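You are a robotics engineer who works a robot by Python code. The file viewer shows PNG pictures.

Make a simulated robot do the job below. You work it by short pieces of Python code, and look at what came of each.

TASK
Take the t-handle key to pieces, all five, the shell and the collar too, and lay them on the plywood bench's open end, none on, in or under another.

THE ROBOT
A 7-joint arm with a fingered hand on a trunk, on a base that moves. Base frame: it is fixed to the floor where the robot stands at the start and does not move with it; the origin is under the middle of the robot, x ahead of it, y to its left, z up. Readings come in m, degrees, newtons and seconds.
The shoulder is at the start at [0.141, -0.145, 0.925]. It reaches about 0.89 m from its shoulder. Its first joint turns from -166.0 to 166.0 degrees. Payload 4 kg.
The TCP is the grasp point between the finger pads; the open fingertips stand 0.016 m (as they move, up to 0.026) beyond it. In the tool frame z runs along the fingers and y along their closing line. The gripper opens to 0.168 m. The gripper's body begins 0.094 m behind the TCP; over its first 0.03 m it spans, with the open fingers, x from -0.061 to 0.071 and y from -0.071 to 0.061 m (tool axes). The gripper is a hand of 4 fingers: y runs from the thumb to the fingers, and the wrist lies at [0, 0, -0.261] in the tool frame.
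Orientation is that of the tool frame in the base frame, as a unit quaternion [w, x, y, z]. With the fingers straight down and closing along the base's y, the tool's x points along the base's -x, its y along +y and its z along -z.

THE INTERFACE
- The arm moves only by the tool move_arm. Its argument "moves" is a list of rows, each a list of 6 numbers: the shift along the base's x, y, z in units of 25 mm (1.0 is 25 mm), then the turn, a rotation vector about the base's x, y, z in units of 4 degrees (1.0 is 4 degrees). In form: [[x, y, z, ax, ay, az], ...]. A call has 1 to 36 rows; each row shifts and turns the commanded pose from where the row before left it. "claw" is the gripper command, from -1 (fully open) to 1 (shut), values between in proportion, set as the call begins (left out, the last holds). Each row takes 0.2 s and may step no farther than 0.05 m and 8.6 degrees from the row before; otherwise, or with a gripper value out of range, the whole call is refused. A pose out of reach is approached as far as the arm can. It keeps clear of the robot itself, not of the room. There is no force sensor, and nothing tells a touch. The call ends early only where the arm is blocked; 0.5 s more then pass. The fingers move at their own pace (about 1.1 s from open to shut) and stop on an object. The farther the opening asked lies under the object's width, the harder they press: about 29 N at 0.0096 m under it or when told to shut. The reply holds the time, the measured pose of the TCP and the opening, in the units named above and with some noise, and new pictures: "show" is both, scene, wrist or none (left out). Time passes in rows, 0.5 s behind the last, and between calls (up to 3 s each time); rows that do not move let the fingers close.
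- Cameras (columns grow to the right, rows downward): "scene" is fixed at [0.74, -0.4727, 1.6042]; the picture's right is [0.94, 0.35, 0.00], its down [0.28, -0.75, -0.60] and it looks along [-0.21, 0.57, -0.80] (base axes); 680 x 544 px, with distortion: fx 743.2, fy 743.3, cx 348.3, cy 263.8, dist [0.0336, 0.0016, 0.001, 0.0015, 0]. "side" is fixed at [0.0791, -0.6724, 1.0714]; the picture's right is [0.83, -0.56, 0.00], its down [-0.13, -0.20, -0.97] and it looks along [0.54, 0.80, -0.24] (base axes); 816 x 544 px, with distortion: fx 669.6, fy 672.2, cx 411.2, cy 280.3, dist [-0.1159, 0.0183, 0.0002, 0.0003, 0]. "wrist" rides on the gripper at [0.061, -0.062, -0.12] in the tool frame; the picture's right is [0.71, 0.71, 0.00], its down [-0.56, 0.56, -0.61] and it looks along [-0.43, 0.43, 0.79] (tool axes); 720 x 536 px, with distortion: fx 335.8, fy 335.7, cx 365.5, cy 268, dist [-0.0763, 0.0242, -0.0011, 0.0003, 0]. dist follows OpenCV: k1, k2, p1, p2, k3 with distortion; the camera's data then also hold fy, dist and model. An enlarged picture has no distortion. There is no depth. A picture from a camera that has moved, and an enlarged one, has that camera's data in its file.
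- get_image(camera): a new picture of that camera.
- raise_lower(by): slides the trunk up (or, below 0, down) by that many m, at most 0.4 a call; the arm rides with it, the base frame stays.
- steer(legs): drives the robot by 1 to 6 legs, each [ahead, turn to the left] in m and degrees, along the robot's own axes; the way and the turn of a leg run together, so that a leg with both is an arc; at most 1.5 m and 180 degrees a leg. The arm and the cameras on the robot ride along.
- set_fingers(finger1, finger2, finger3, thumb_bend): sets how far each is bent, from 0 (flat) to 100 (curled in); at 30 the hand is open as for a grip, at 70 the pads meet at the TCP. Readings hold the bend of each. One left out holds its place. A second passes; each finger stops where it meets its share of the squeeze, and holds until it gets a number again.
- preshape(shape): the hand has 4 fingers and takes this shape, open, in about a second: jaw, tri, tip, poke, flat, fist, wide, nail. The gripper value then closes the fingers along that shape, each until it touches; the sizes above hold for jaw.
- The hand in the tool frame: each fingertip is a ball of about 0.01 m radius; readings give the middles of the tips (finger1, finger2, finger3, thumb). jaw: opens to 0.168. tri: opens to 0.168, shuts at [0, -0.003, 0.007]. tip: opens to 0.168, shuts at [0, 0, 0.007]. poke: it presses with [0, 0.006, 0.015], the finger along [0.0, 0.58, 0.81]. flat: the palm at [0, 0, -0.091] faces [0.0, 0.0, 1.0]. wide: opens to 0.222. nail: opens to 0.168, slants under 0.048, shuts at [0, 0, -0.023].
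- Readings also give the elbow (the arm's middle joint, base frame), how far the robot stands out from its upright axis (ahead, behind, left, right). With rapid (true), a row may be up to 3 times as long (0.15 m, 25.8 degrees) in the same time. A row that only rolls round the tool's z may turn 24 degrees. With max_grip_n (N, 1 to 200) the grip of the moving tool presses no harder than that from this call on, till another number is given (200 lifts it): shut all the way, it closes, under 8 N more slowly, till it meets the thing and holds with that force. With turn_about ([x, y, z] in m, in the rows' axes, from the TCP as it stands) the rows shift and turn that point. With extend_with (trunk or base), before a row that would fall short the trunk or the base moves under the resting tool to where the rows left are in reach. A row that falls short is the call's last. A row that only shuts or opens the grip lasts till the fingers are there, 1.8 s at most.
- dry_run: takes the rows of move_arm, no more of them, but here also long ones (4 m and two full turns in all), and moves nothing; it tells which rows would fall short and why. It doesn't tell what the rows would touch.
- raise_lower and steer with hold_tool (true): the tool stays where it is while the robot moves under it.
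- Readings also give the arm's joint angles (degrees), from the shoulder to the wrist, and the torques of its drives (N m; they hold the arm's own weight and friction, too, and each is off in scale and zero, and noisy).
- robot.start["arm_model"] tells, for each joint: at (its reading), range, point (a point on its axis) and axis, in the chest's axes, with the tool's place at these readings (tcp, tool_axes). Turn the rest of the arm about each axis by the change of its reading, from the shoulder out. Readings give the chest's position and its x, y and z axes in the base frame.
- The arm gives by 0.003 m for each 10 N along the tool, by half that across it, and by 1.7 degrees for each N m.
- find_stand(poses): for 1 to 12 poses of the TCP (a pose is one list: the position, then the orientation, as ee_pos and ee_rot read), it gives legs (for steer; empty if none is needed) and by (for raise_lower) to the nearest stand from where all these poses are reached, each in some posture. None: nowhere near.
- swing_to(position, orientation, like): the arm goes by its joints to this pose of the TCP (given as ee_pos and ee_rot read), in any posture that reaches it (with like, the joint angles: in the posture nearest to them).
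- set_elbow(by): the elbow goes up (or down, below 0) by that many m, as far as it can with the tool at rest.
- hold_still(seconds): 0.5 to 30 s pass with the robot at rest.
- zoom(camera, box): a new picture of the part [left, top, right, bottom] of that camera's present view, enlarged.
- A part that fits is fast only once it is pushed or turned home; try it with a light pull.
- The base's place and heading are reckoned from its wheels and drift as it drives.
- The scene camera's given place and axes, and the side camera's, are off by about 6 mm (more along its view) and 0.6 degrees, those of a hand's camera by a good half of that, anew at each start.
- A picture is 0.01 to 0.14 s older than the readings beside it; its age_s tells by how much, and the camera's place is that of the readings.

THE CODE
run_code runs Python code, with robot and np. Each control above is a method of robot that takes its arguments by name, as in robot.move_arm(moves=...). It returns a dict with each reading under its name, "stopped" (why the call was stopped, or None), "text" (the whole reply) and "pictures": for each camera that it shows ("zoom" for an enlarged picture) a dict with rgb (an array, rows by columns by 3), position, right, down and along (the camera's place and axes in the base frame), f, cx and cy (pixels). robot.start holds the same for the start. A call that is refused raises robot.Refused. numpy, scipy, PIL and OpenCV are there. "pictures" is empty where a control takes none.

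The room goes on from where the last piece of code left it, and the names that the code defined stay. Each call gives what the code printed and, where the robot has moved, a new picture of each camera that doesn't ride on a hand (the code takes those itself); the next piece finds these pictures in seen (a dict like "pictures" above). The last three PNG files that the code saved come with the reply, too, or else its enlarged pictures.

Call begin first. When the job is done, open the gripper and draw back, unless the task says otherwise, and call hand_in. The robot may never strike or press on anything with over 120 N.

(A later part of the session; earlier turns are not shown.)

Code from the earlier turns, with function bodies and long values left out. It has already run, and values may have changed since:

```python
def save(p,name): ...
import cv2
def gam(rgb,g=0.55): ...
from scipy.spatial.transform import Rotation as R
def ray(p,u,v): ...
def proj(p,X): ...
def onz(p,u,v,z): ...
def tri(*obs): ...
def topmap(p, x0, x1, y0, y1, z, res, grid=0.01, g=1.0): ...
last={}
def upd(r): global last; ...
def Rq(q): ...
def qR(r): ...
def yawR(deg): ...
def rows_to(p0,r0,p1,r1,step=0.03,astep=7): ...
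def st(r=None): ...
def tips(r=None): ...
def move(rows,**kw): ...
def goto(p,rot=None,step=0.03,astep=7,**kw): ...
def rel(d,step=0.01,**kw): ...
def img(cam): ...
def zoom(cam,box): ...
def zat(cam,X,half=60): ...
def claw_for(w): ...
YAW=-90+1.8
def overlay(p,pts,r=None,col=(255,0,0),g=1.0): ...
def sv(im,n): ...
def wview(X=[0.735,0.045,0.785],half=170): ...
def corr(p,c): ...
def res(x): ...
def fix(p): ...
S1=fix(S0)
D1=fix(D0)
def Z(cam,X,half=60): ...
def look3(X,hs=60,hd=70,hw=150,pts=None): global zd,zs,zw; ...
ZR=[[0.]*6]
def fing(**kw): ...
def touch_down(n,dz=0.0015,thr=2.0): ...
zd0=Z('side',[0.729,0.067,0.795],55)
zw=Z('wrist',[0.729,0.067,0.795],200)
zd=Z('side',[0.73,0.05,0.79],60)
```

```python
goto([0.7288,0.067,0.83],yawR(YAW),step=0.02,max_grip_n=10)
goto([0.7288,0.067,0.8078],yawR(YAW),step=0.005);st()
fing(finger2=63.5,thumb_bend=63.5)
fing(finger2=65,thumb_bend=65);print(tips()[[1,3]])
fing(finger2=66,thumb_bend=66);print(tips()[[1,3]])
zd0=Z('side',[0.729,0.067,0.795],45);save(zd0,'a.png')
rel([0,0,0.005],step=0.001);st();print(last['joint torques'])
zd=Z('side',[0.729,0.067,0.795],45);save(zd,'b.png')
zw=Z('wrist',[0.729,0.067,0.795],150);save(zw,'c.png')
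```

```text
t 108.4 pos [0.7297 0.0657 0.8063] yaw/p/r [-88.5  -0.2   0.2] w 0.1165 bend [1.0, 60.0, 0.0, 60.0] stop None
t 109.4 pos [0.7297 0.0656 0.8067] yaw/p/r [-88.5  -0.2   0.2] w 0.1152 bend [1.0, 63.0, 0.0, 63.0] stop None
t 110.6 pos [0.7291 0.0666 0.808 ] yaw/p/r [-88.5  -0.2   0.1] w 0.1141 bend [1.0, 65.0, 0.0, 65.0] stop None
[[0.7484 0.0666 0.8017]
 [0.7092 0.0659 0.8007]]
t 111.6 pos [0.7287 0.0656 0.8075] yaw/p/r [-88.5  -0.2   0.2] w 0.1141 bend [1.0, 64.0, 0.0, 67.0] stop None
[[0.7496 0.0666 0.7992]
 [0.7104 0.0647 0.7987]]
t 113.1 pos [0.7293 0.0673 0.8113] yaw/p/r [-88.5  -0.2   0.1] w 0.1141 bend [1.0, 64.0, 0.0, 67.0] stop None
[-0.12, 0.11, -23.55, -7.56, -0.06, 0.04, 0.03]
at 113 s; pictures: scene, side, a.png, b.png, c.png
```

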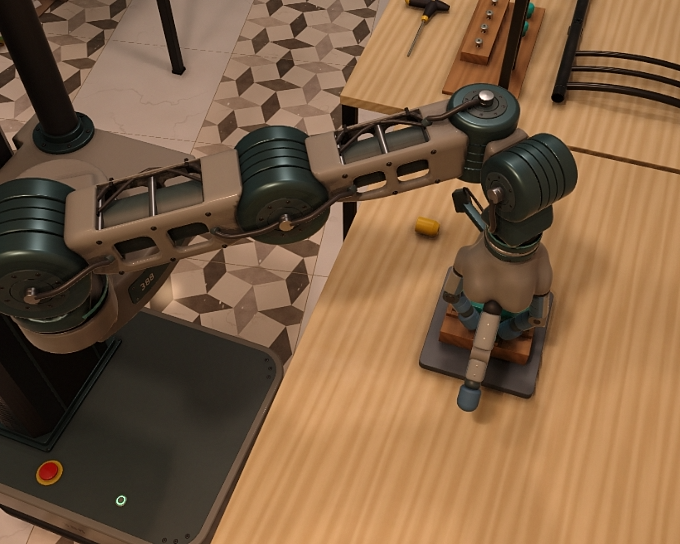

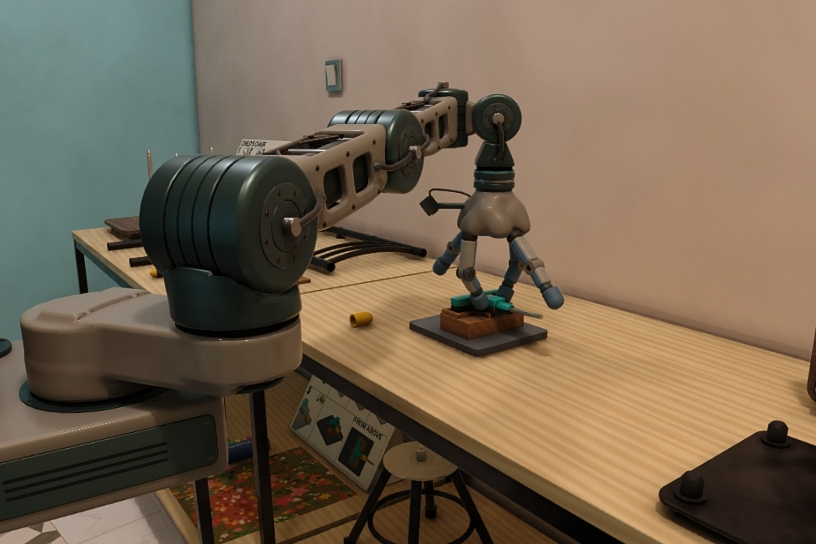

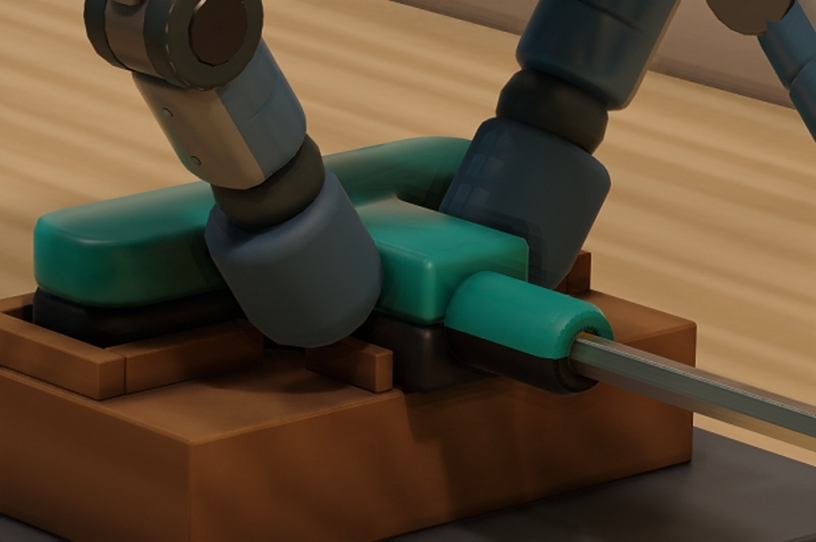

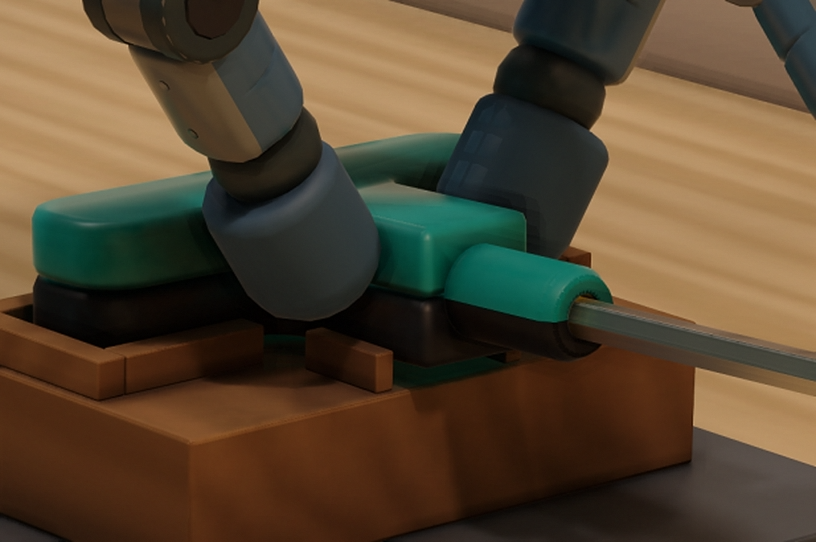

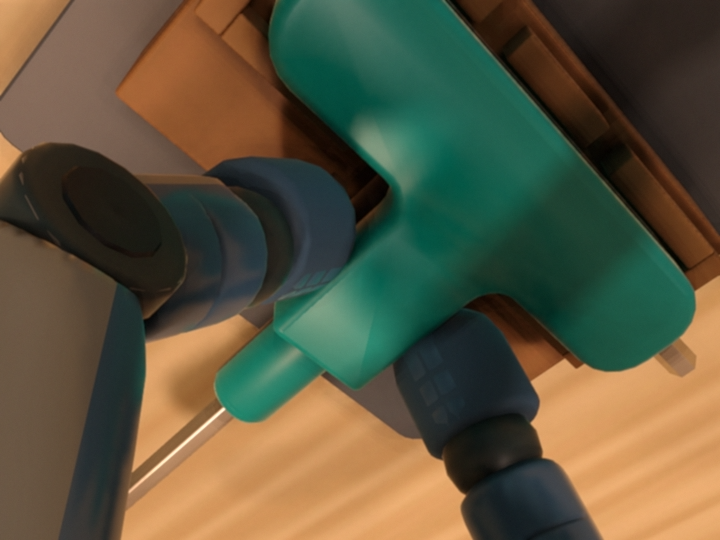

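```python
rel([0,0,-0.005],step=0.001);st()
fing(finger2=60,thumb_bend=60)
rel([0,0,0.03],step=0.01);rel([0,0,0.12],step=0.03);st()
zd=Z('side',[0.73,0.05,0.79],60);save(zd,'a.png')
print('leg',onz(S1,178,72,0),'bench2 leg',onz(S1,349,237,0), 'base corner',onz(S1,282,365,0.28))
az=np.radians(20)
Rv=R.from_rotvec(np.array([np.sin(az),-np.cos(az),0])*np.radians(18))*yawR(-25)
print(Rv.apply([0,0,1]),Rv.apply([-0.43,0.43,0.79]))
p0=np.array(last['ee_pos']);r0=Rq(last['ee_rot'])
way=[([0.55,0.2,1.02],yawR(-45)),([0.3,0.42,1.02],yawR(-25)),([0.16,0.55,0.95],Rv),([0.16,0.55,0.70],Rv)]
rows=[]
for p,rr in way:
    rows+=rows_to(p0,r0,p,rr,0.08,20);p0=np.array(p);r0=rr
print(robot.dry_run(moves=rows)['text'])
```

```text
t 114.5 pos [0.7287 0.0678 0.8088] yaw/p/r [-88.5  -0.2   0.2] w 0.1142 bend [1.0, 64.0, 0.0, 67.0] stop None
t 115.8 pos [0.7308 0.0694 0.8087] yaw/p/r [-88.5  -0.2   0.2] w 0.1161 bend [1.0, 61.0, 0.0, 60.0] stop None
t 118.1 pos [0.7306 0.0662 0.9547] yaw/p/r [-88.5  -0.2   0.2] w 0.1161 bend [1.0, 60.0, 0.0, 59.0] stop None
leg [-0.5069  1.2229  0.    ] bench2 leg [0.2823 0.7536 0.    ] base corner [0.3515 0.1778 0.28  ]
[ 0.2904  0.1057 -0.9511] [ 0.7729  0.2813 -0.5634]
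every row is in reach
fingertips at the last pose, as now bent (base frame): [[0.044, 0.604, 0.69], [0.172, 0.578, 0.703], [0.265, 0.494, 0.746], [0.148, 0.524, 0.691]]
at 118 s; pictures: scene, side, a.png
```

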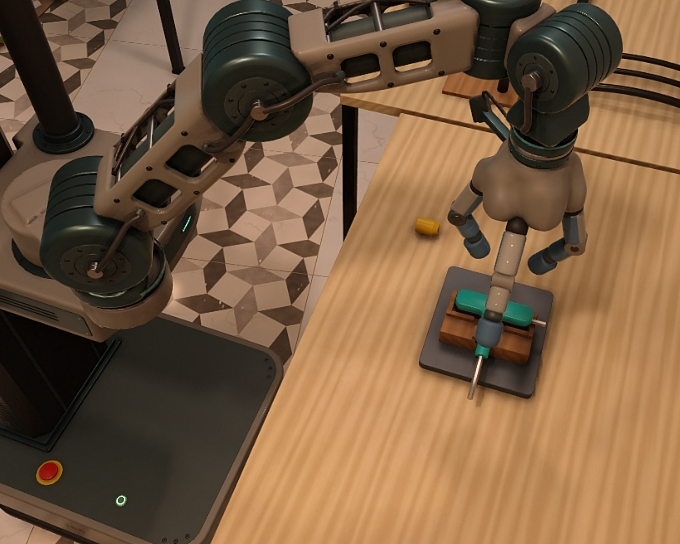

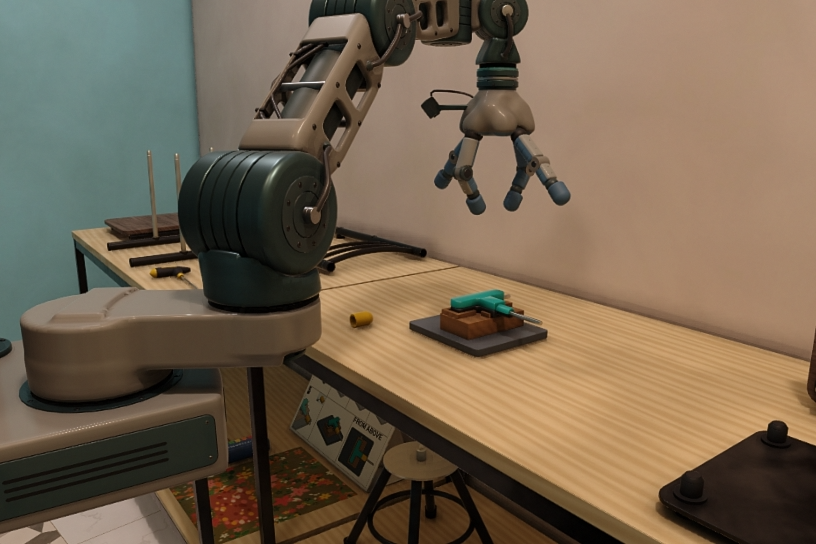

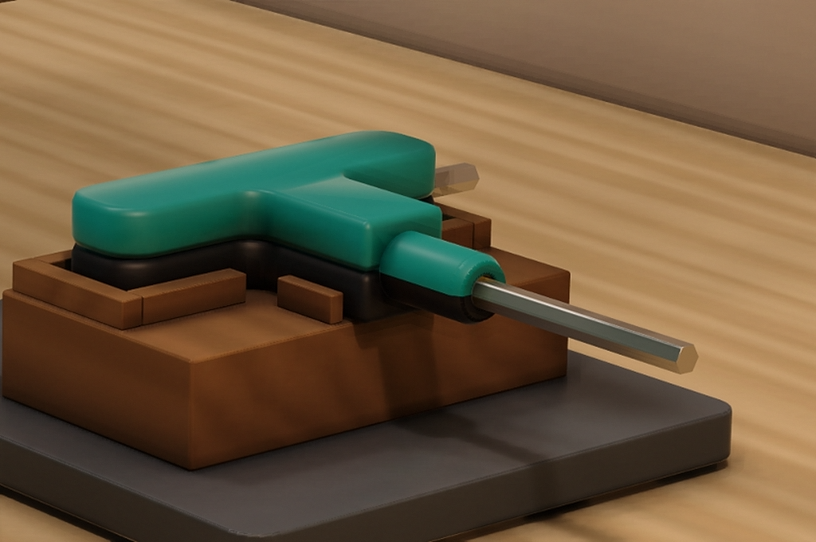

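```python
upd(robot.preshape(shape='jaw'))
for p,rr in [([0.52,0.18,1.03],yawR(-45)),([0.22,0.38,1.03],yawR(-25)),([0.14,0.50,0.97],yawR(-25))]:
    goto(p,rr,step=0.03,astep=6);st()
print(last['joint angles'])
save(img('wrist'),'a.png')
```

```text
t 121.5 pos [0.5176 0.1796 1.032 ] yaw/p/r [-44.8   0.2  -0.3] w 0.1679 bend [30.0, 30.0, 30.0, 30.0] stop None
t 124.4 pos [0.2213 0.3816 1.0293] yaw/p/r [-25.2  -0.2   0.5] w 0.1679 bend [30.0, 30.0, 30.0, 30.0] stop None
t 126.1 pos [0.1404 0.4969 0.9701] yaw/p/r [-24.6   0.1  -0.6] w 0.1679 bend [30.0, 30.0, 30.0, 30.0] stop None
[-34.8, -84.7, 33.9, 56.2, 56.0, 90.5, -1.6]
at 126 s; pictures: scene, side, a.png
```

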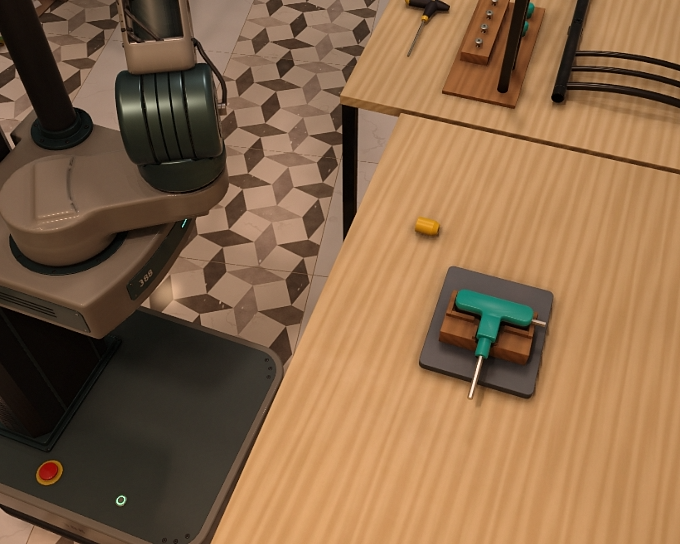

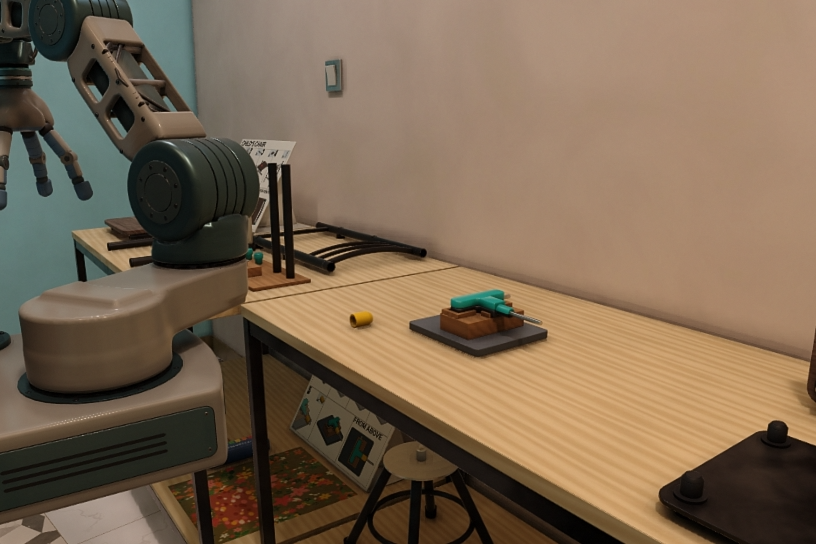

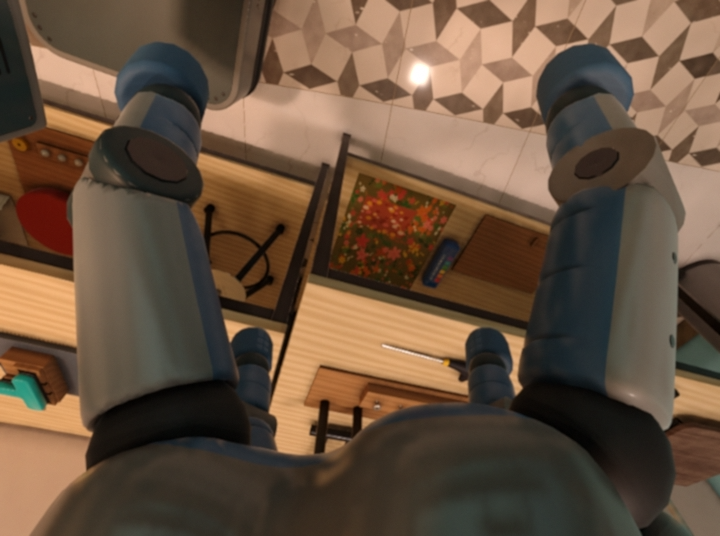

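```python
goto([0.15,0.53,0.9],Rv,step=0.03)
goto([0.15,0.53,0.69],Rv,step=0.025);st();print(last['joint angles'],last['trunk travel left (down, up)'])
robot.hold_still(seconds=0.7)
w=img('wrist');save(w,'a.png')
z=zat('wrist',[0.83,0.78,0.33],120);sv(np.ascontiguousarray(gam(z['rgb'],0.6)[::-1,::-1]),'b.png')
```

```text
t 129.6 pos [0.1498 0.5322 0.6908] yaw/p/r [-24.1 -16.7   6.4] w 0.1679 bend [30.0, 30.0, 30.0, 30.0] stop None
[-19.3, -103.9, 70.9, 51.2, 33.5, 57.4, 29.6] [-0.489, 0.101]
at 130 s; pictures: scene, side, a.png, b.png
```

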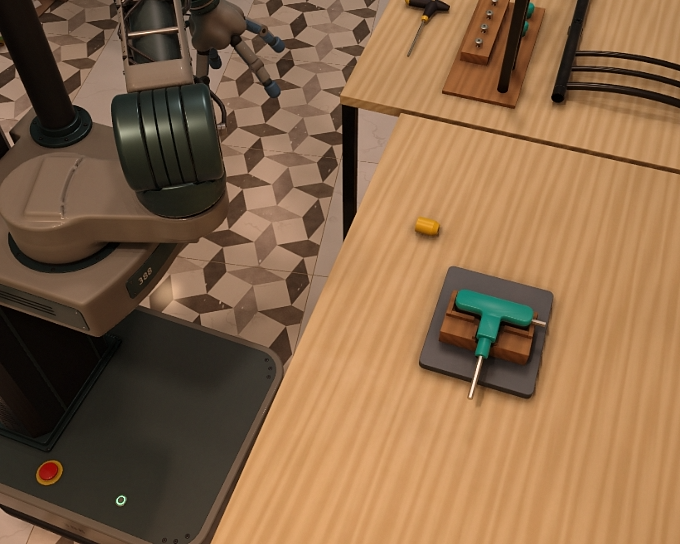

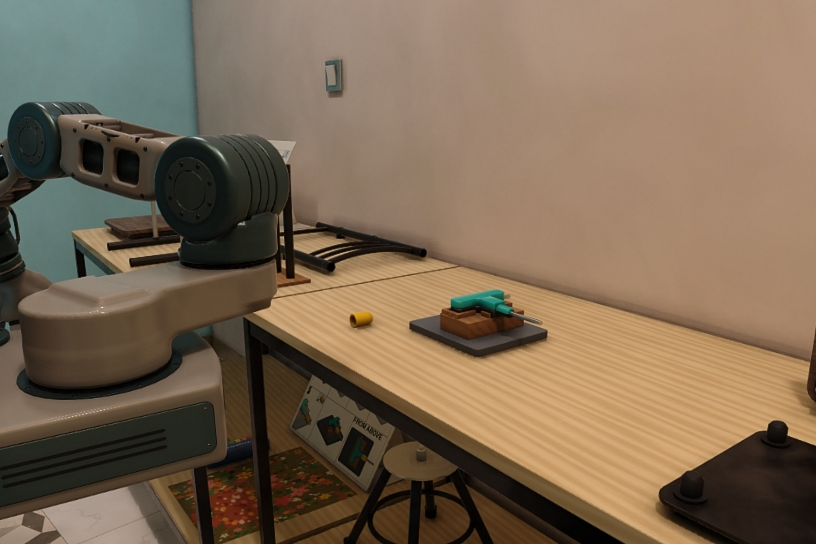

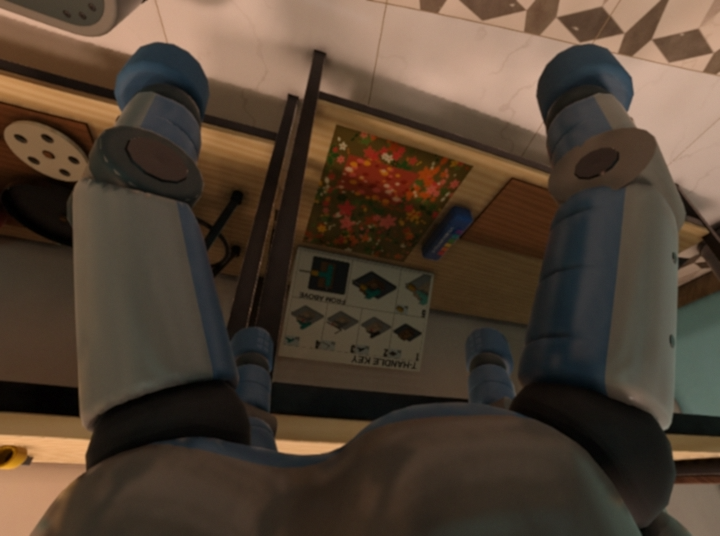

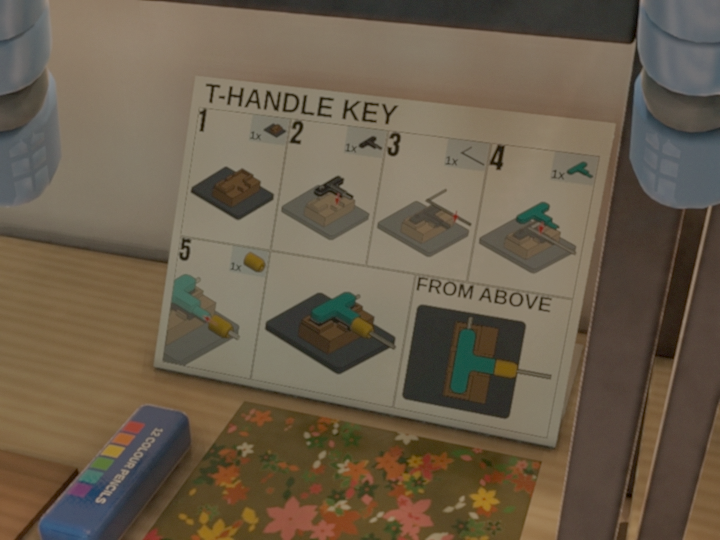

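```python
def card(box,n):
    zs_=[zoom('wrist',box)['rgb'].astype(float) for _ in range(4)]
    m=np.mean(zs_,0)[::-1,::-1]
    m=m/np.percentile(m.reshape(-1,3),97,axis=0)
    m=np.clip(m,0,1)**0.7*255
    m=cv2.resize(m.astype(np.uint8),None,fx=1.5,fy=1.5,interpolation=cv2.INTER_CUBIC)
    sv(m,n)
card([275,290,365,365],'a.png');card([340,295,430,370],'b.png')
```

```text
at 130 s; pictures: a.png, b.png
```

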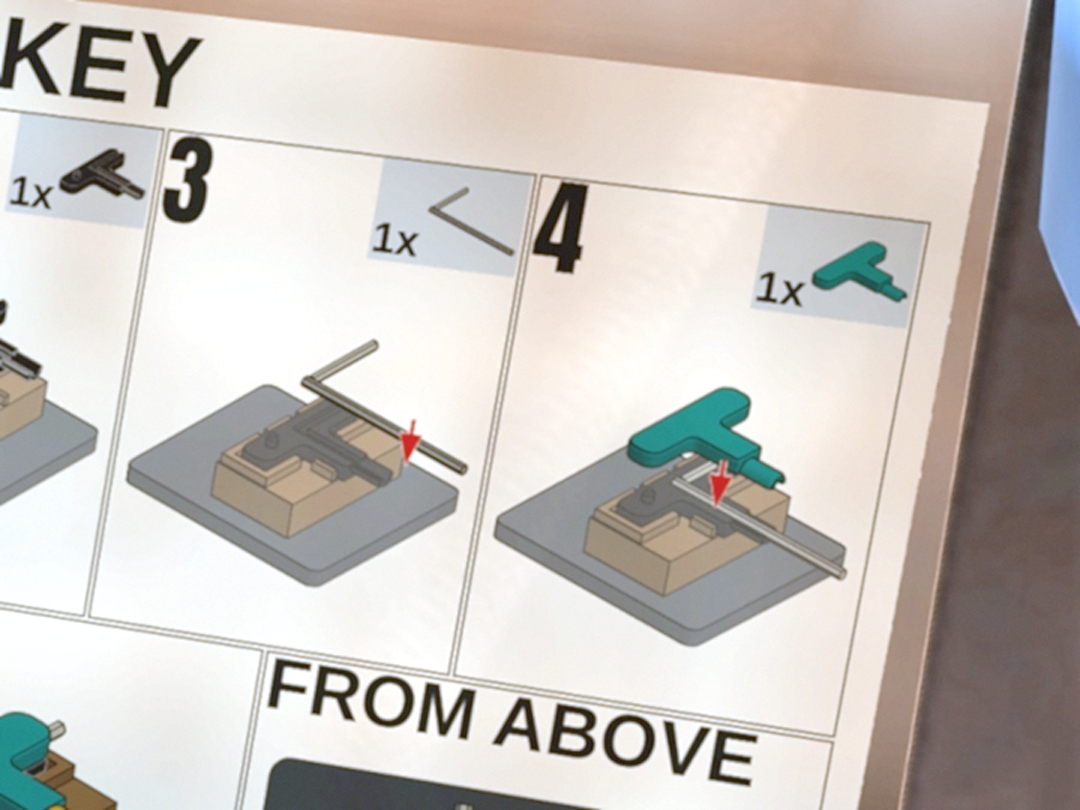

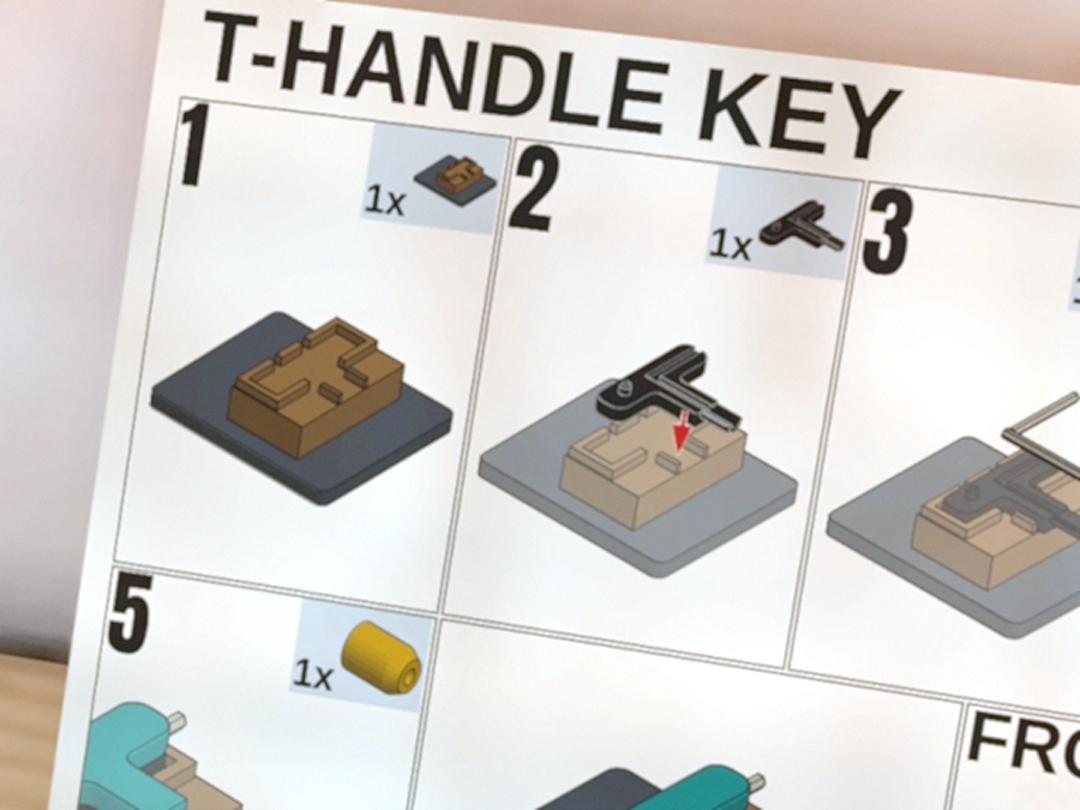

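```python
goto([0.15,0.53,0.9],Rv,step=0.03)
for p,rr in [([0.14,0.50,0.99],yawR(-25)),([0.22,0.38,1.03],yawR(-25))]:
    goto(p,rr,step=0.03,astep=6)
zs=Z('scene',[0.73,0.09,0.77],100)
sv(topmap(zs,0.63,0.83,-0.05,0.2,0.7545,0.0003,0.01),'a.png')
zs=Z('scene',[0.73,0.04,0.79],80)
sv(topmap(zs,0.66,0.81,-0.045,0.135,0.7915,0.0002,0.01),'b.png')
goto([0.52,0.18,1.03],yawR(-60),step=0.03,astep=6);st()
upd(robot.preshape(shape='tip'))
goto([0.729,0.062,0.92],yawR(YAW),step=0.03,claw=claw_for(0.042));st();print(last['joint angles'])
```

```text
t 138.5 pos [0.5217 0.1787 1.0312] yaw/p/r [-59.8   0.2  -0.1] w 0.1679 bend [30.0, 30.0, 30.0, 30.0] stop None
t 141.9 pos [0.7275 0.0653 0.9196] yaw/p/r [-88.1   0.    0.2] w 0.0423 bend [6.0, 62.0, 6.0, 60.0] stop None
[43.0, -72.5, 49.6, 40.3, 59.0, 90.3, -31.3]
at 142 s; pictures: scene, side, a.png, b.png
```

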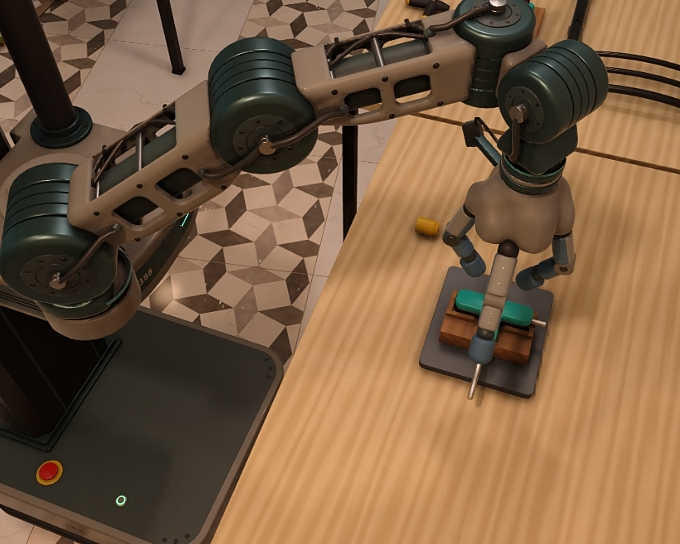

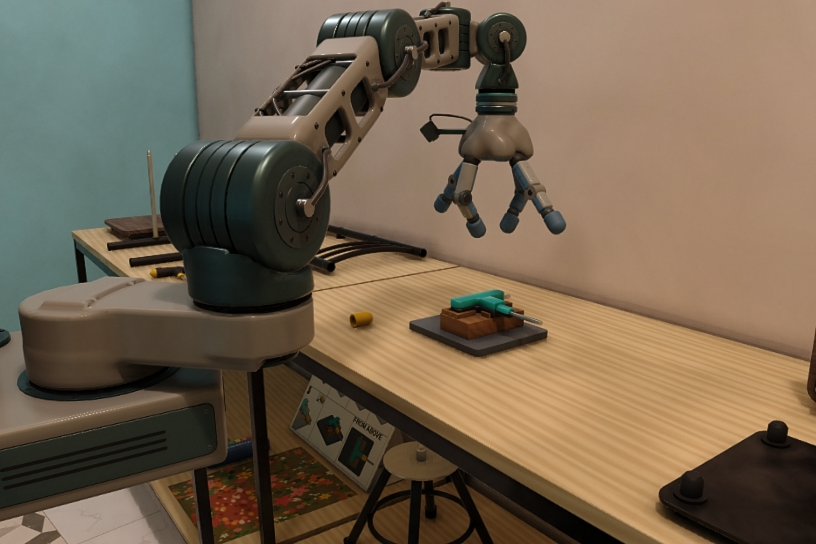

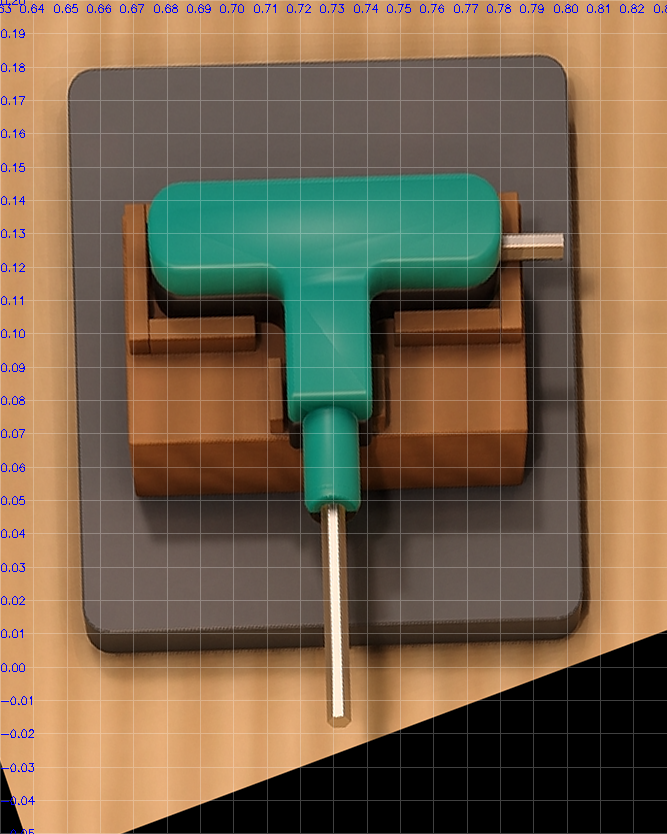

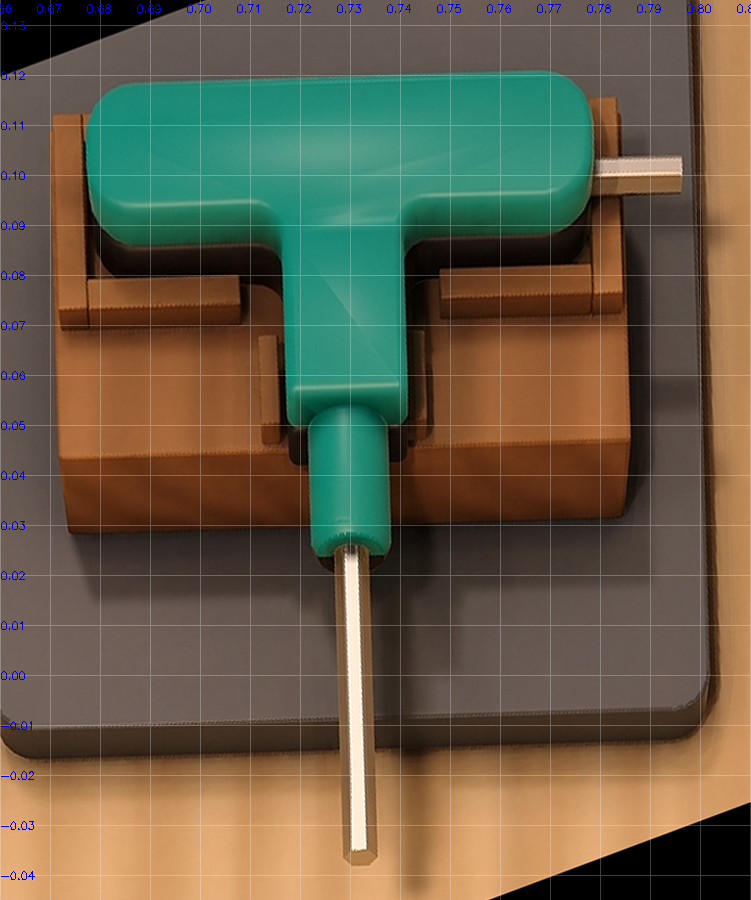

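```python
TX=np.array([np.cos(np.radians(1.6)),np.sin(np.radians(1.6)),0])
def tiltR(th,yaw=-88.4): return R.from_rotvec(TX*np.radians(th))*yawR(yaw)
def settle(p,rot,n=2,tol=0.0006):
    for i in range(n):
        upd(robot.hold_still(seconds=0.5))
        e=np.array(p)-np.array(last['ee_pos'])
        if np.linalg.norm(e)<tol: break
        goto(p,rot,step=0.005)
Rg=tiltR(-8)
pm=np.array([0.729,0.064,0.8000]);pg=pm-Rg.apply([0,0,0.007])
goto(pg+[0,0,0.03],Rg,step=0.02,astep=4)
goto(pg,Rg,step=0.005);settle(pg,Rg);st();print(pg);print(tips())
move(ZR*1,claw=claw_for(0.028),max_grip_n=25)
move(ZR*1,claw=claw_for(0.010));st()
fing(finger1=0,finger3=40);print(tips())
look3([0.729,0.04,0.795],hs=60,hd=60,hw=170)
```

```text
t 147.1 pos [0.7317 0.0647 0.8069] yaw/p/r [-88.    0.1  -8.4] w 0.042 bend [5.0, 60.0, 5.0, 60.0] stop None
[0.729  0.065  0.8069]
[[ 0.7273  0.189   0.8017]
 [ 0.7623  0.0647  0.8004]
 [ 0.7362 -0.0564  0.8363]
 [ 0.7018  0.0631  0.8009]]
t 149.2 pos [0.7315 0.0644 0.8064] yaw/p/r [-88.1  -0.1  -8.4] w 0.0278 bend [25.0, 67.0, 24.0, 64.0] stop None
t 150.2 pos [0.7315 0.0644 0.8066] yaw/p/r [-88.    0.1  -8.5] w 0.1089 bend [7.0, 67.0, 31.0, 64.0] stop None
[[ 0.7276  0.1857  0.7986]
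 [ 0.7483  0.0637  0.802 ]
 [ 0.7343 -0.0275  0.8149]
 [ 0.7126  0.0634  0.8012]]
at 150 s; pictures: scene, side, a.png, b.png, c.png
```

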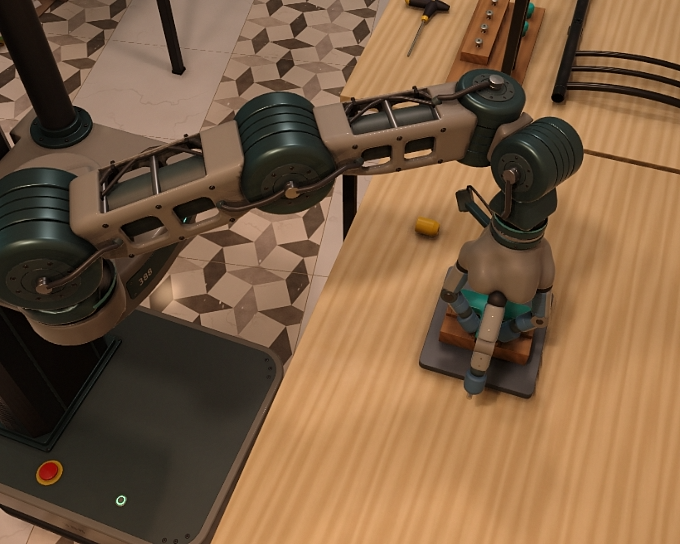

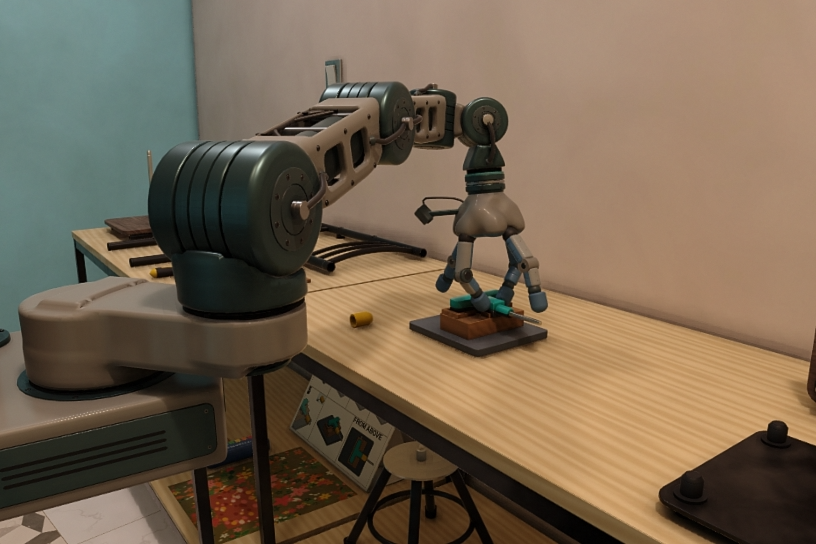

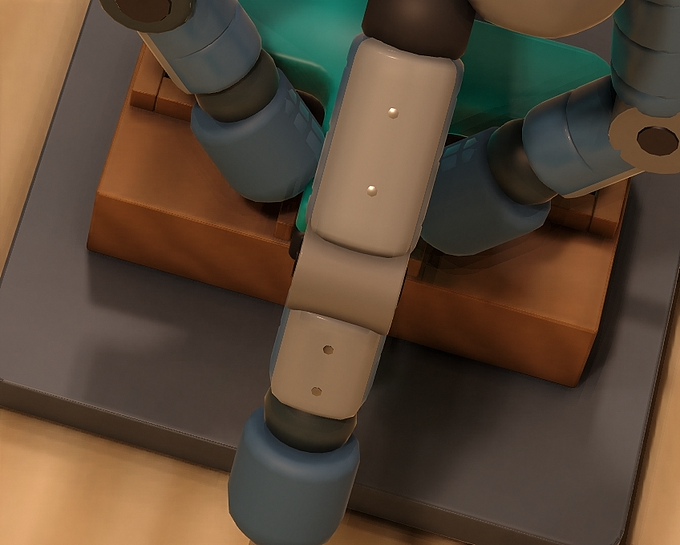

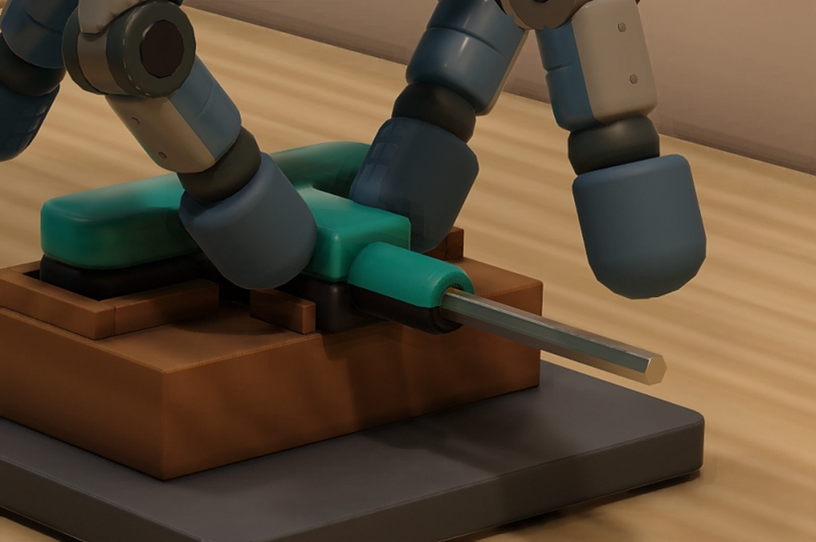

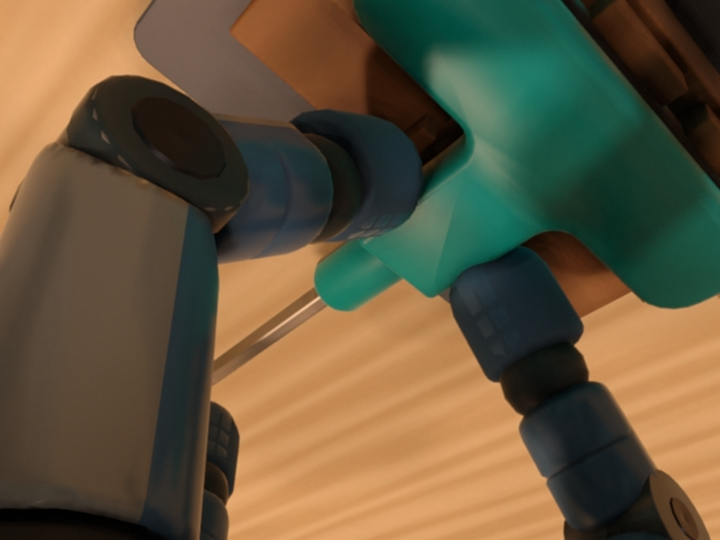

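```python
move(ZR*2,claw=claw_for(0.04));st()
rel([-0.0022,0.001,-0.001],step=0.001);upd(robot.hold_still(seconds=1));st();print(tips())
```

```text
t 151.8 pos [0.7314 0.0645 0.8067] yaw/p/r [-88.    0.   -8.4] w 0.0398 bend [4.0, 61.0, 6.0, 61.0] stop None
t 153.7 pos [0.7269 0.0652 0.8056] yaw/p/r [-88.    0.   -8.4] w 0.0398 bend [4.0, 61.0, 4.0, 61.0] stop None
[[ 0.7233  0.1892  0.8006]
 [ 0.7567  0.0652  0.7983]
 [ 0.7312 -0.0567  0.8364]
 [ 0.6988  0.0632  0.799 ]]
at 154 s; pictures: scene, side
```

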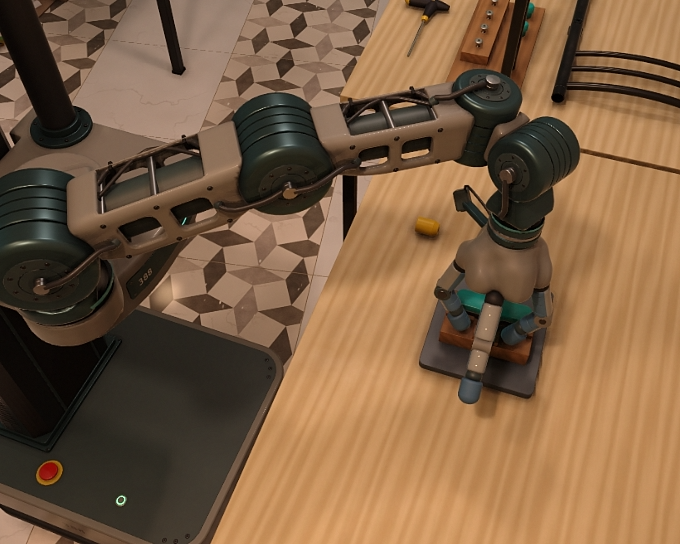

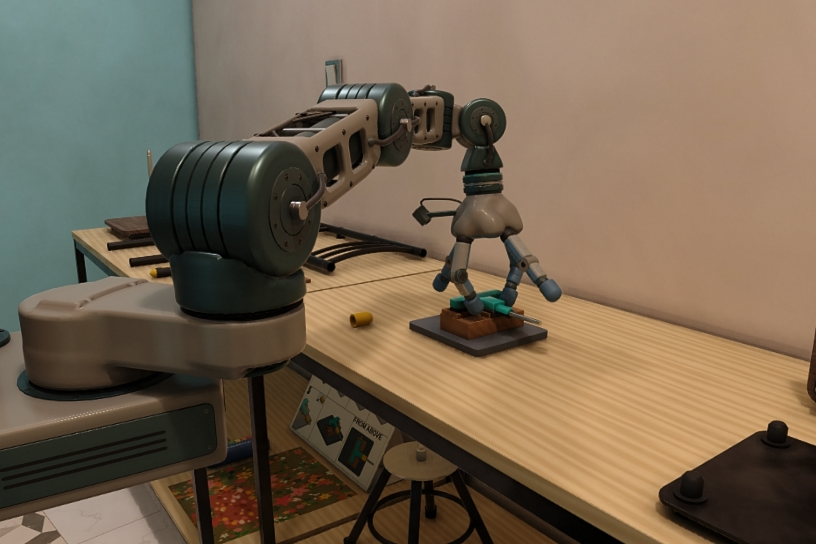

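```python
rel([0.001,0.0,0.0003],step=0.001);upd(robot.hold_still(seconds=1));st()
move(ZR*1,claw=claw_for(0.028),max_grip_n=25)
move(ZR*2,claw=claw_for(0.010));st()
fing(finger1=0,finger3=44);upd(robot.hold_still(seconds=1.0));st();print(tips())
look3([0.729,0.04,0.795],hs=60,hd=60,hw=170)
```

```text
t 155.4 pos [0.7274 0.0661 0.805 ] yaw/p/r [-88.    0.   -8.4] w 0.0398 bend [4.0, 61.0, 4.0, 61.0] stop None
t 158.0 pos [0.7275 0.066  0.8048] yaw/p/r [-88.    0.   -8.4] w 0.0229 bend [17.0, 66.0, 18.0, 65.0] stop None
t 159.0 pos [0.7275 0.0662 0.8046] yaw/p/r [-88.    0.   -8.4] w 0.1114 bend [5.0, 66.0, 32.0, 65.0] stop None
t 160.1 pos [0.7275 0.0661 0.8047] yaw/p/r [-88.    0.   -8.4] w 0.1147 bend [0.0, 66.0, 33.0, 65.0] stop None
[[ 0.7231  0.1934  0.801 ]
 [ 0.7472  0.0664  0.7996]
 [ 0.7307 -0.0206  0.8096]
 [ 0.7095  0.0636  0.7993]]
at 160 s; pictures: scene, side, a.png, b.png, c.png
```

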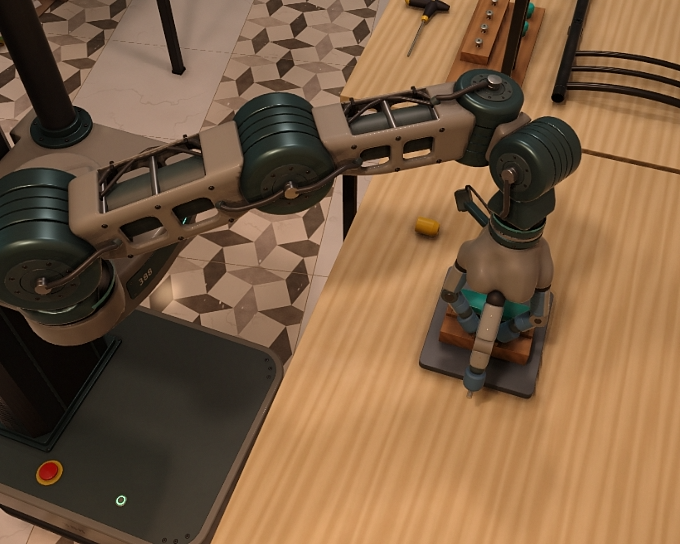

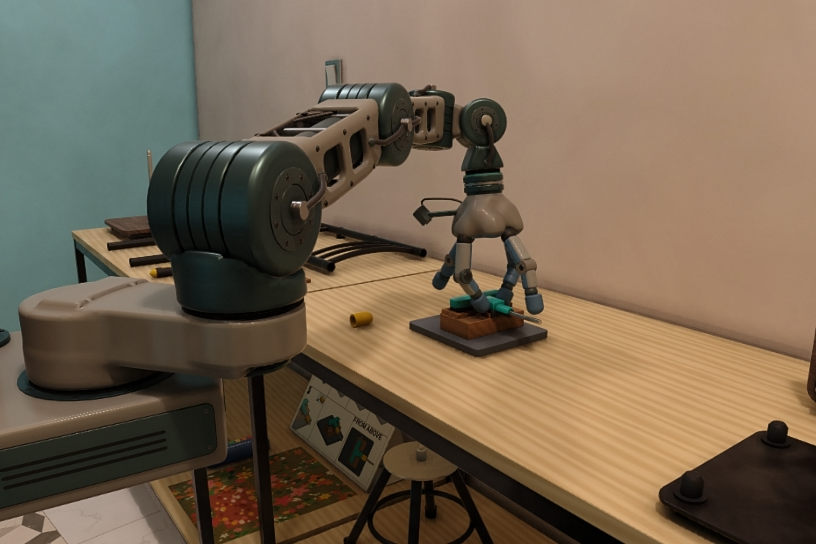

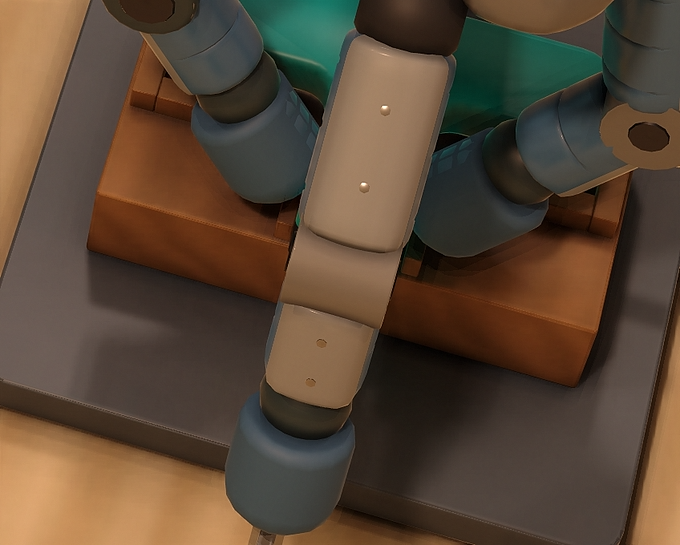

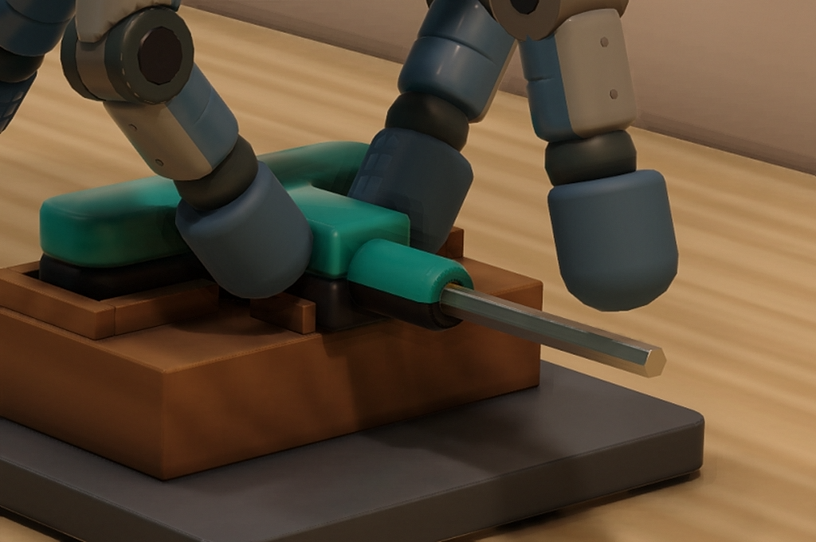

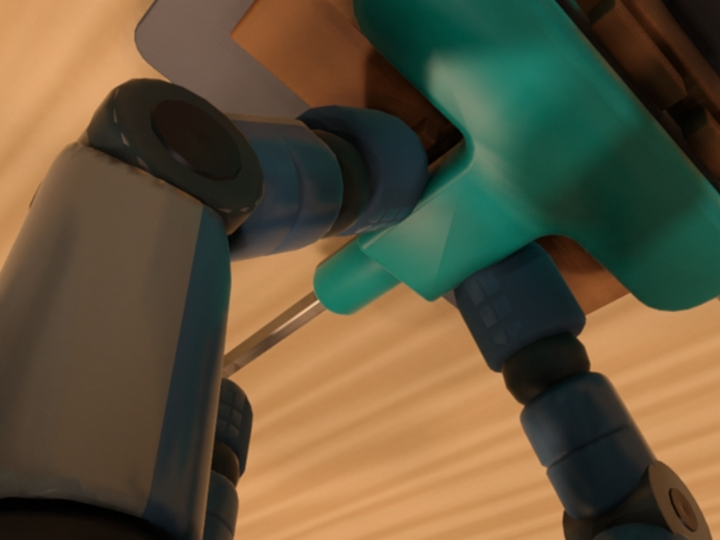

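```python
fing(finger3=44);print(tips()[2])
fing(finger3=48);print(tips()[2])
look3([0.729,0.04,0.795],hs=60,hd=60,hw=170)
```

```text
t 161.2 pos [0.7275 0.0661 0.8046] yaw/p/r [-88.    0.   -8.4] w 0.1147 bend [0.0, 66.0, 38.0, 65.0] stop None
[ 0.7299 -0.0105  0.8078]
t 162.1 pos [0.7275 0.0661 0.8046] yaw/p/r [-88.    0.   -8.4] w 0.1147 bend [0.0, 66.0, 46.0, 65.0] stop None
[0.73   0.0061 0.8044]
at 163 s; pictures: scene, side, a.png, b.png, c.png
```

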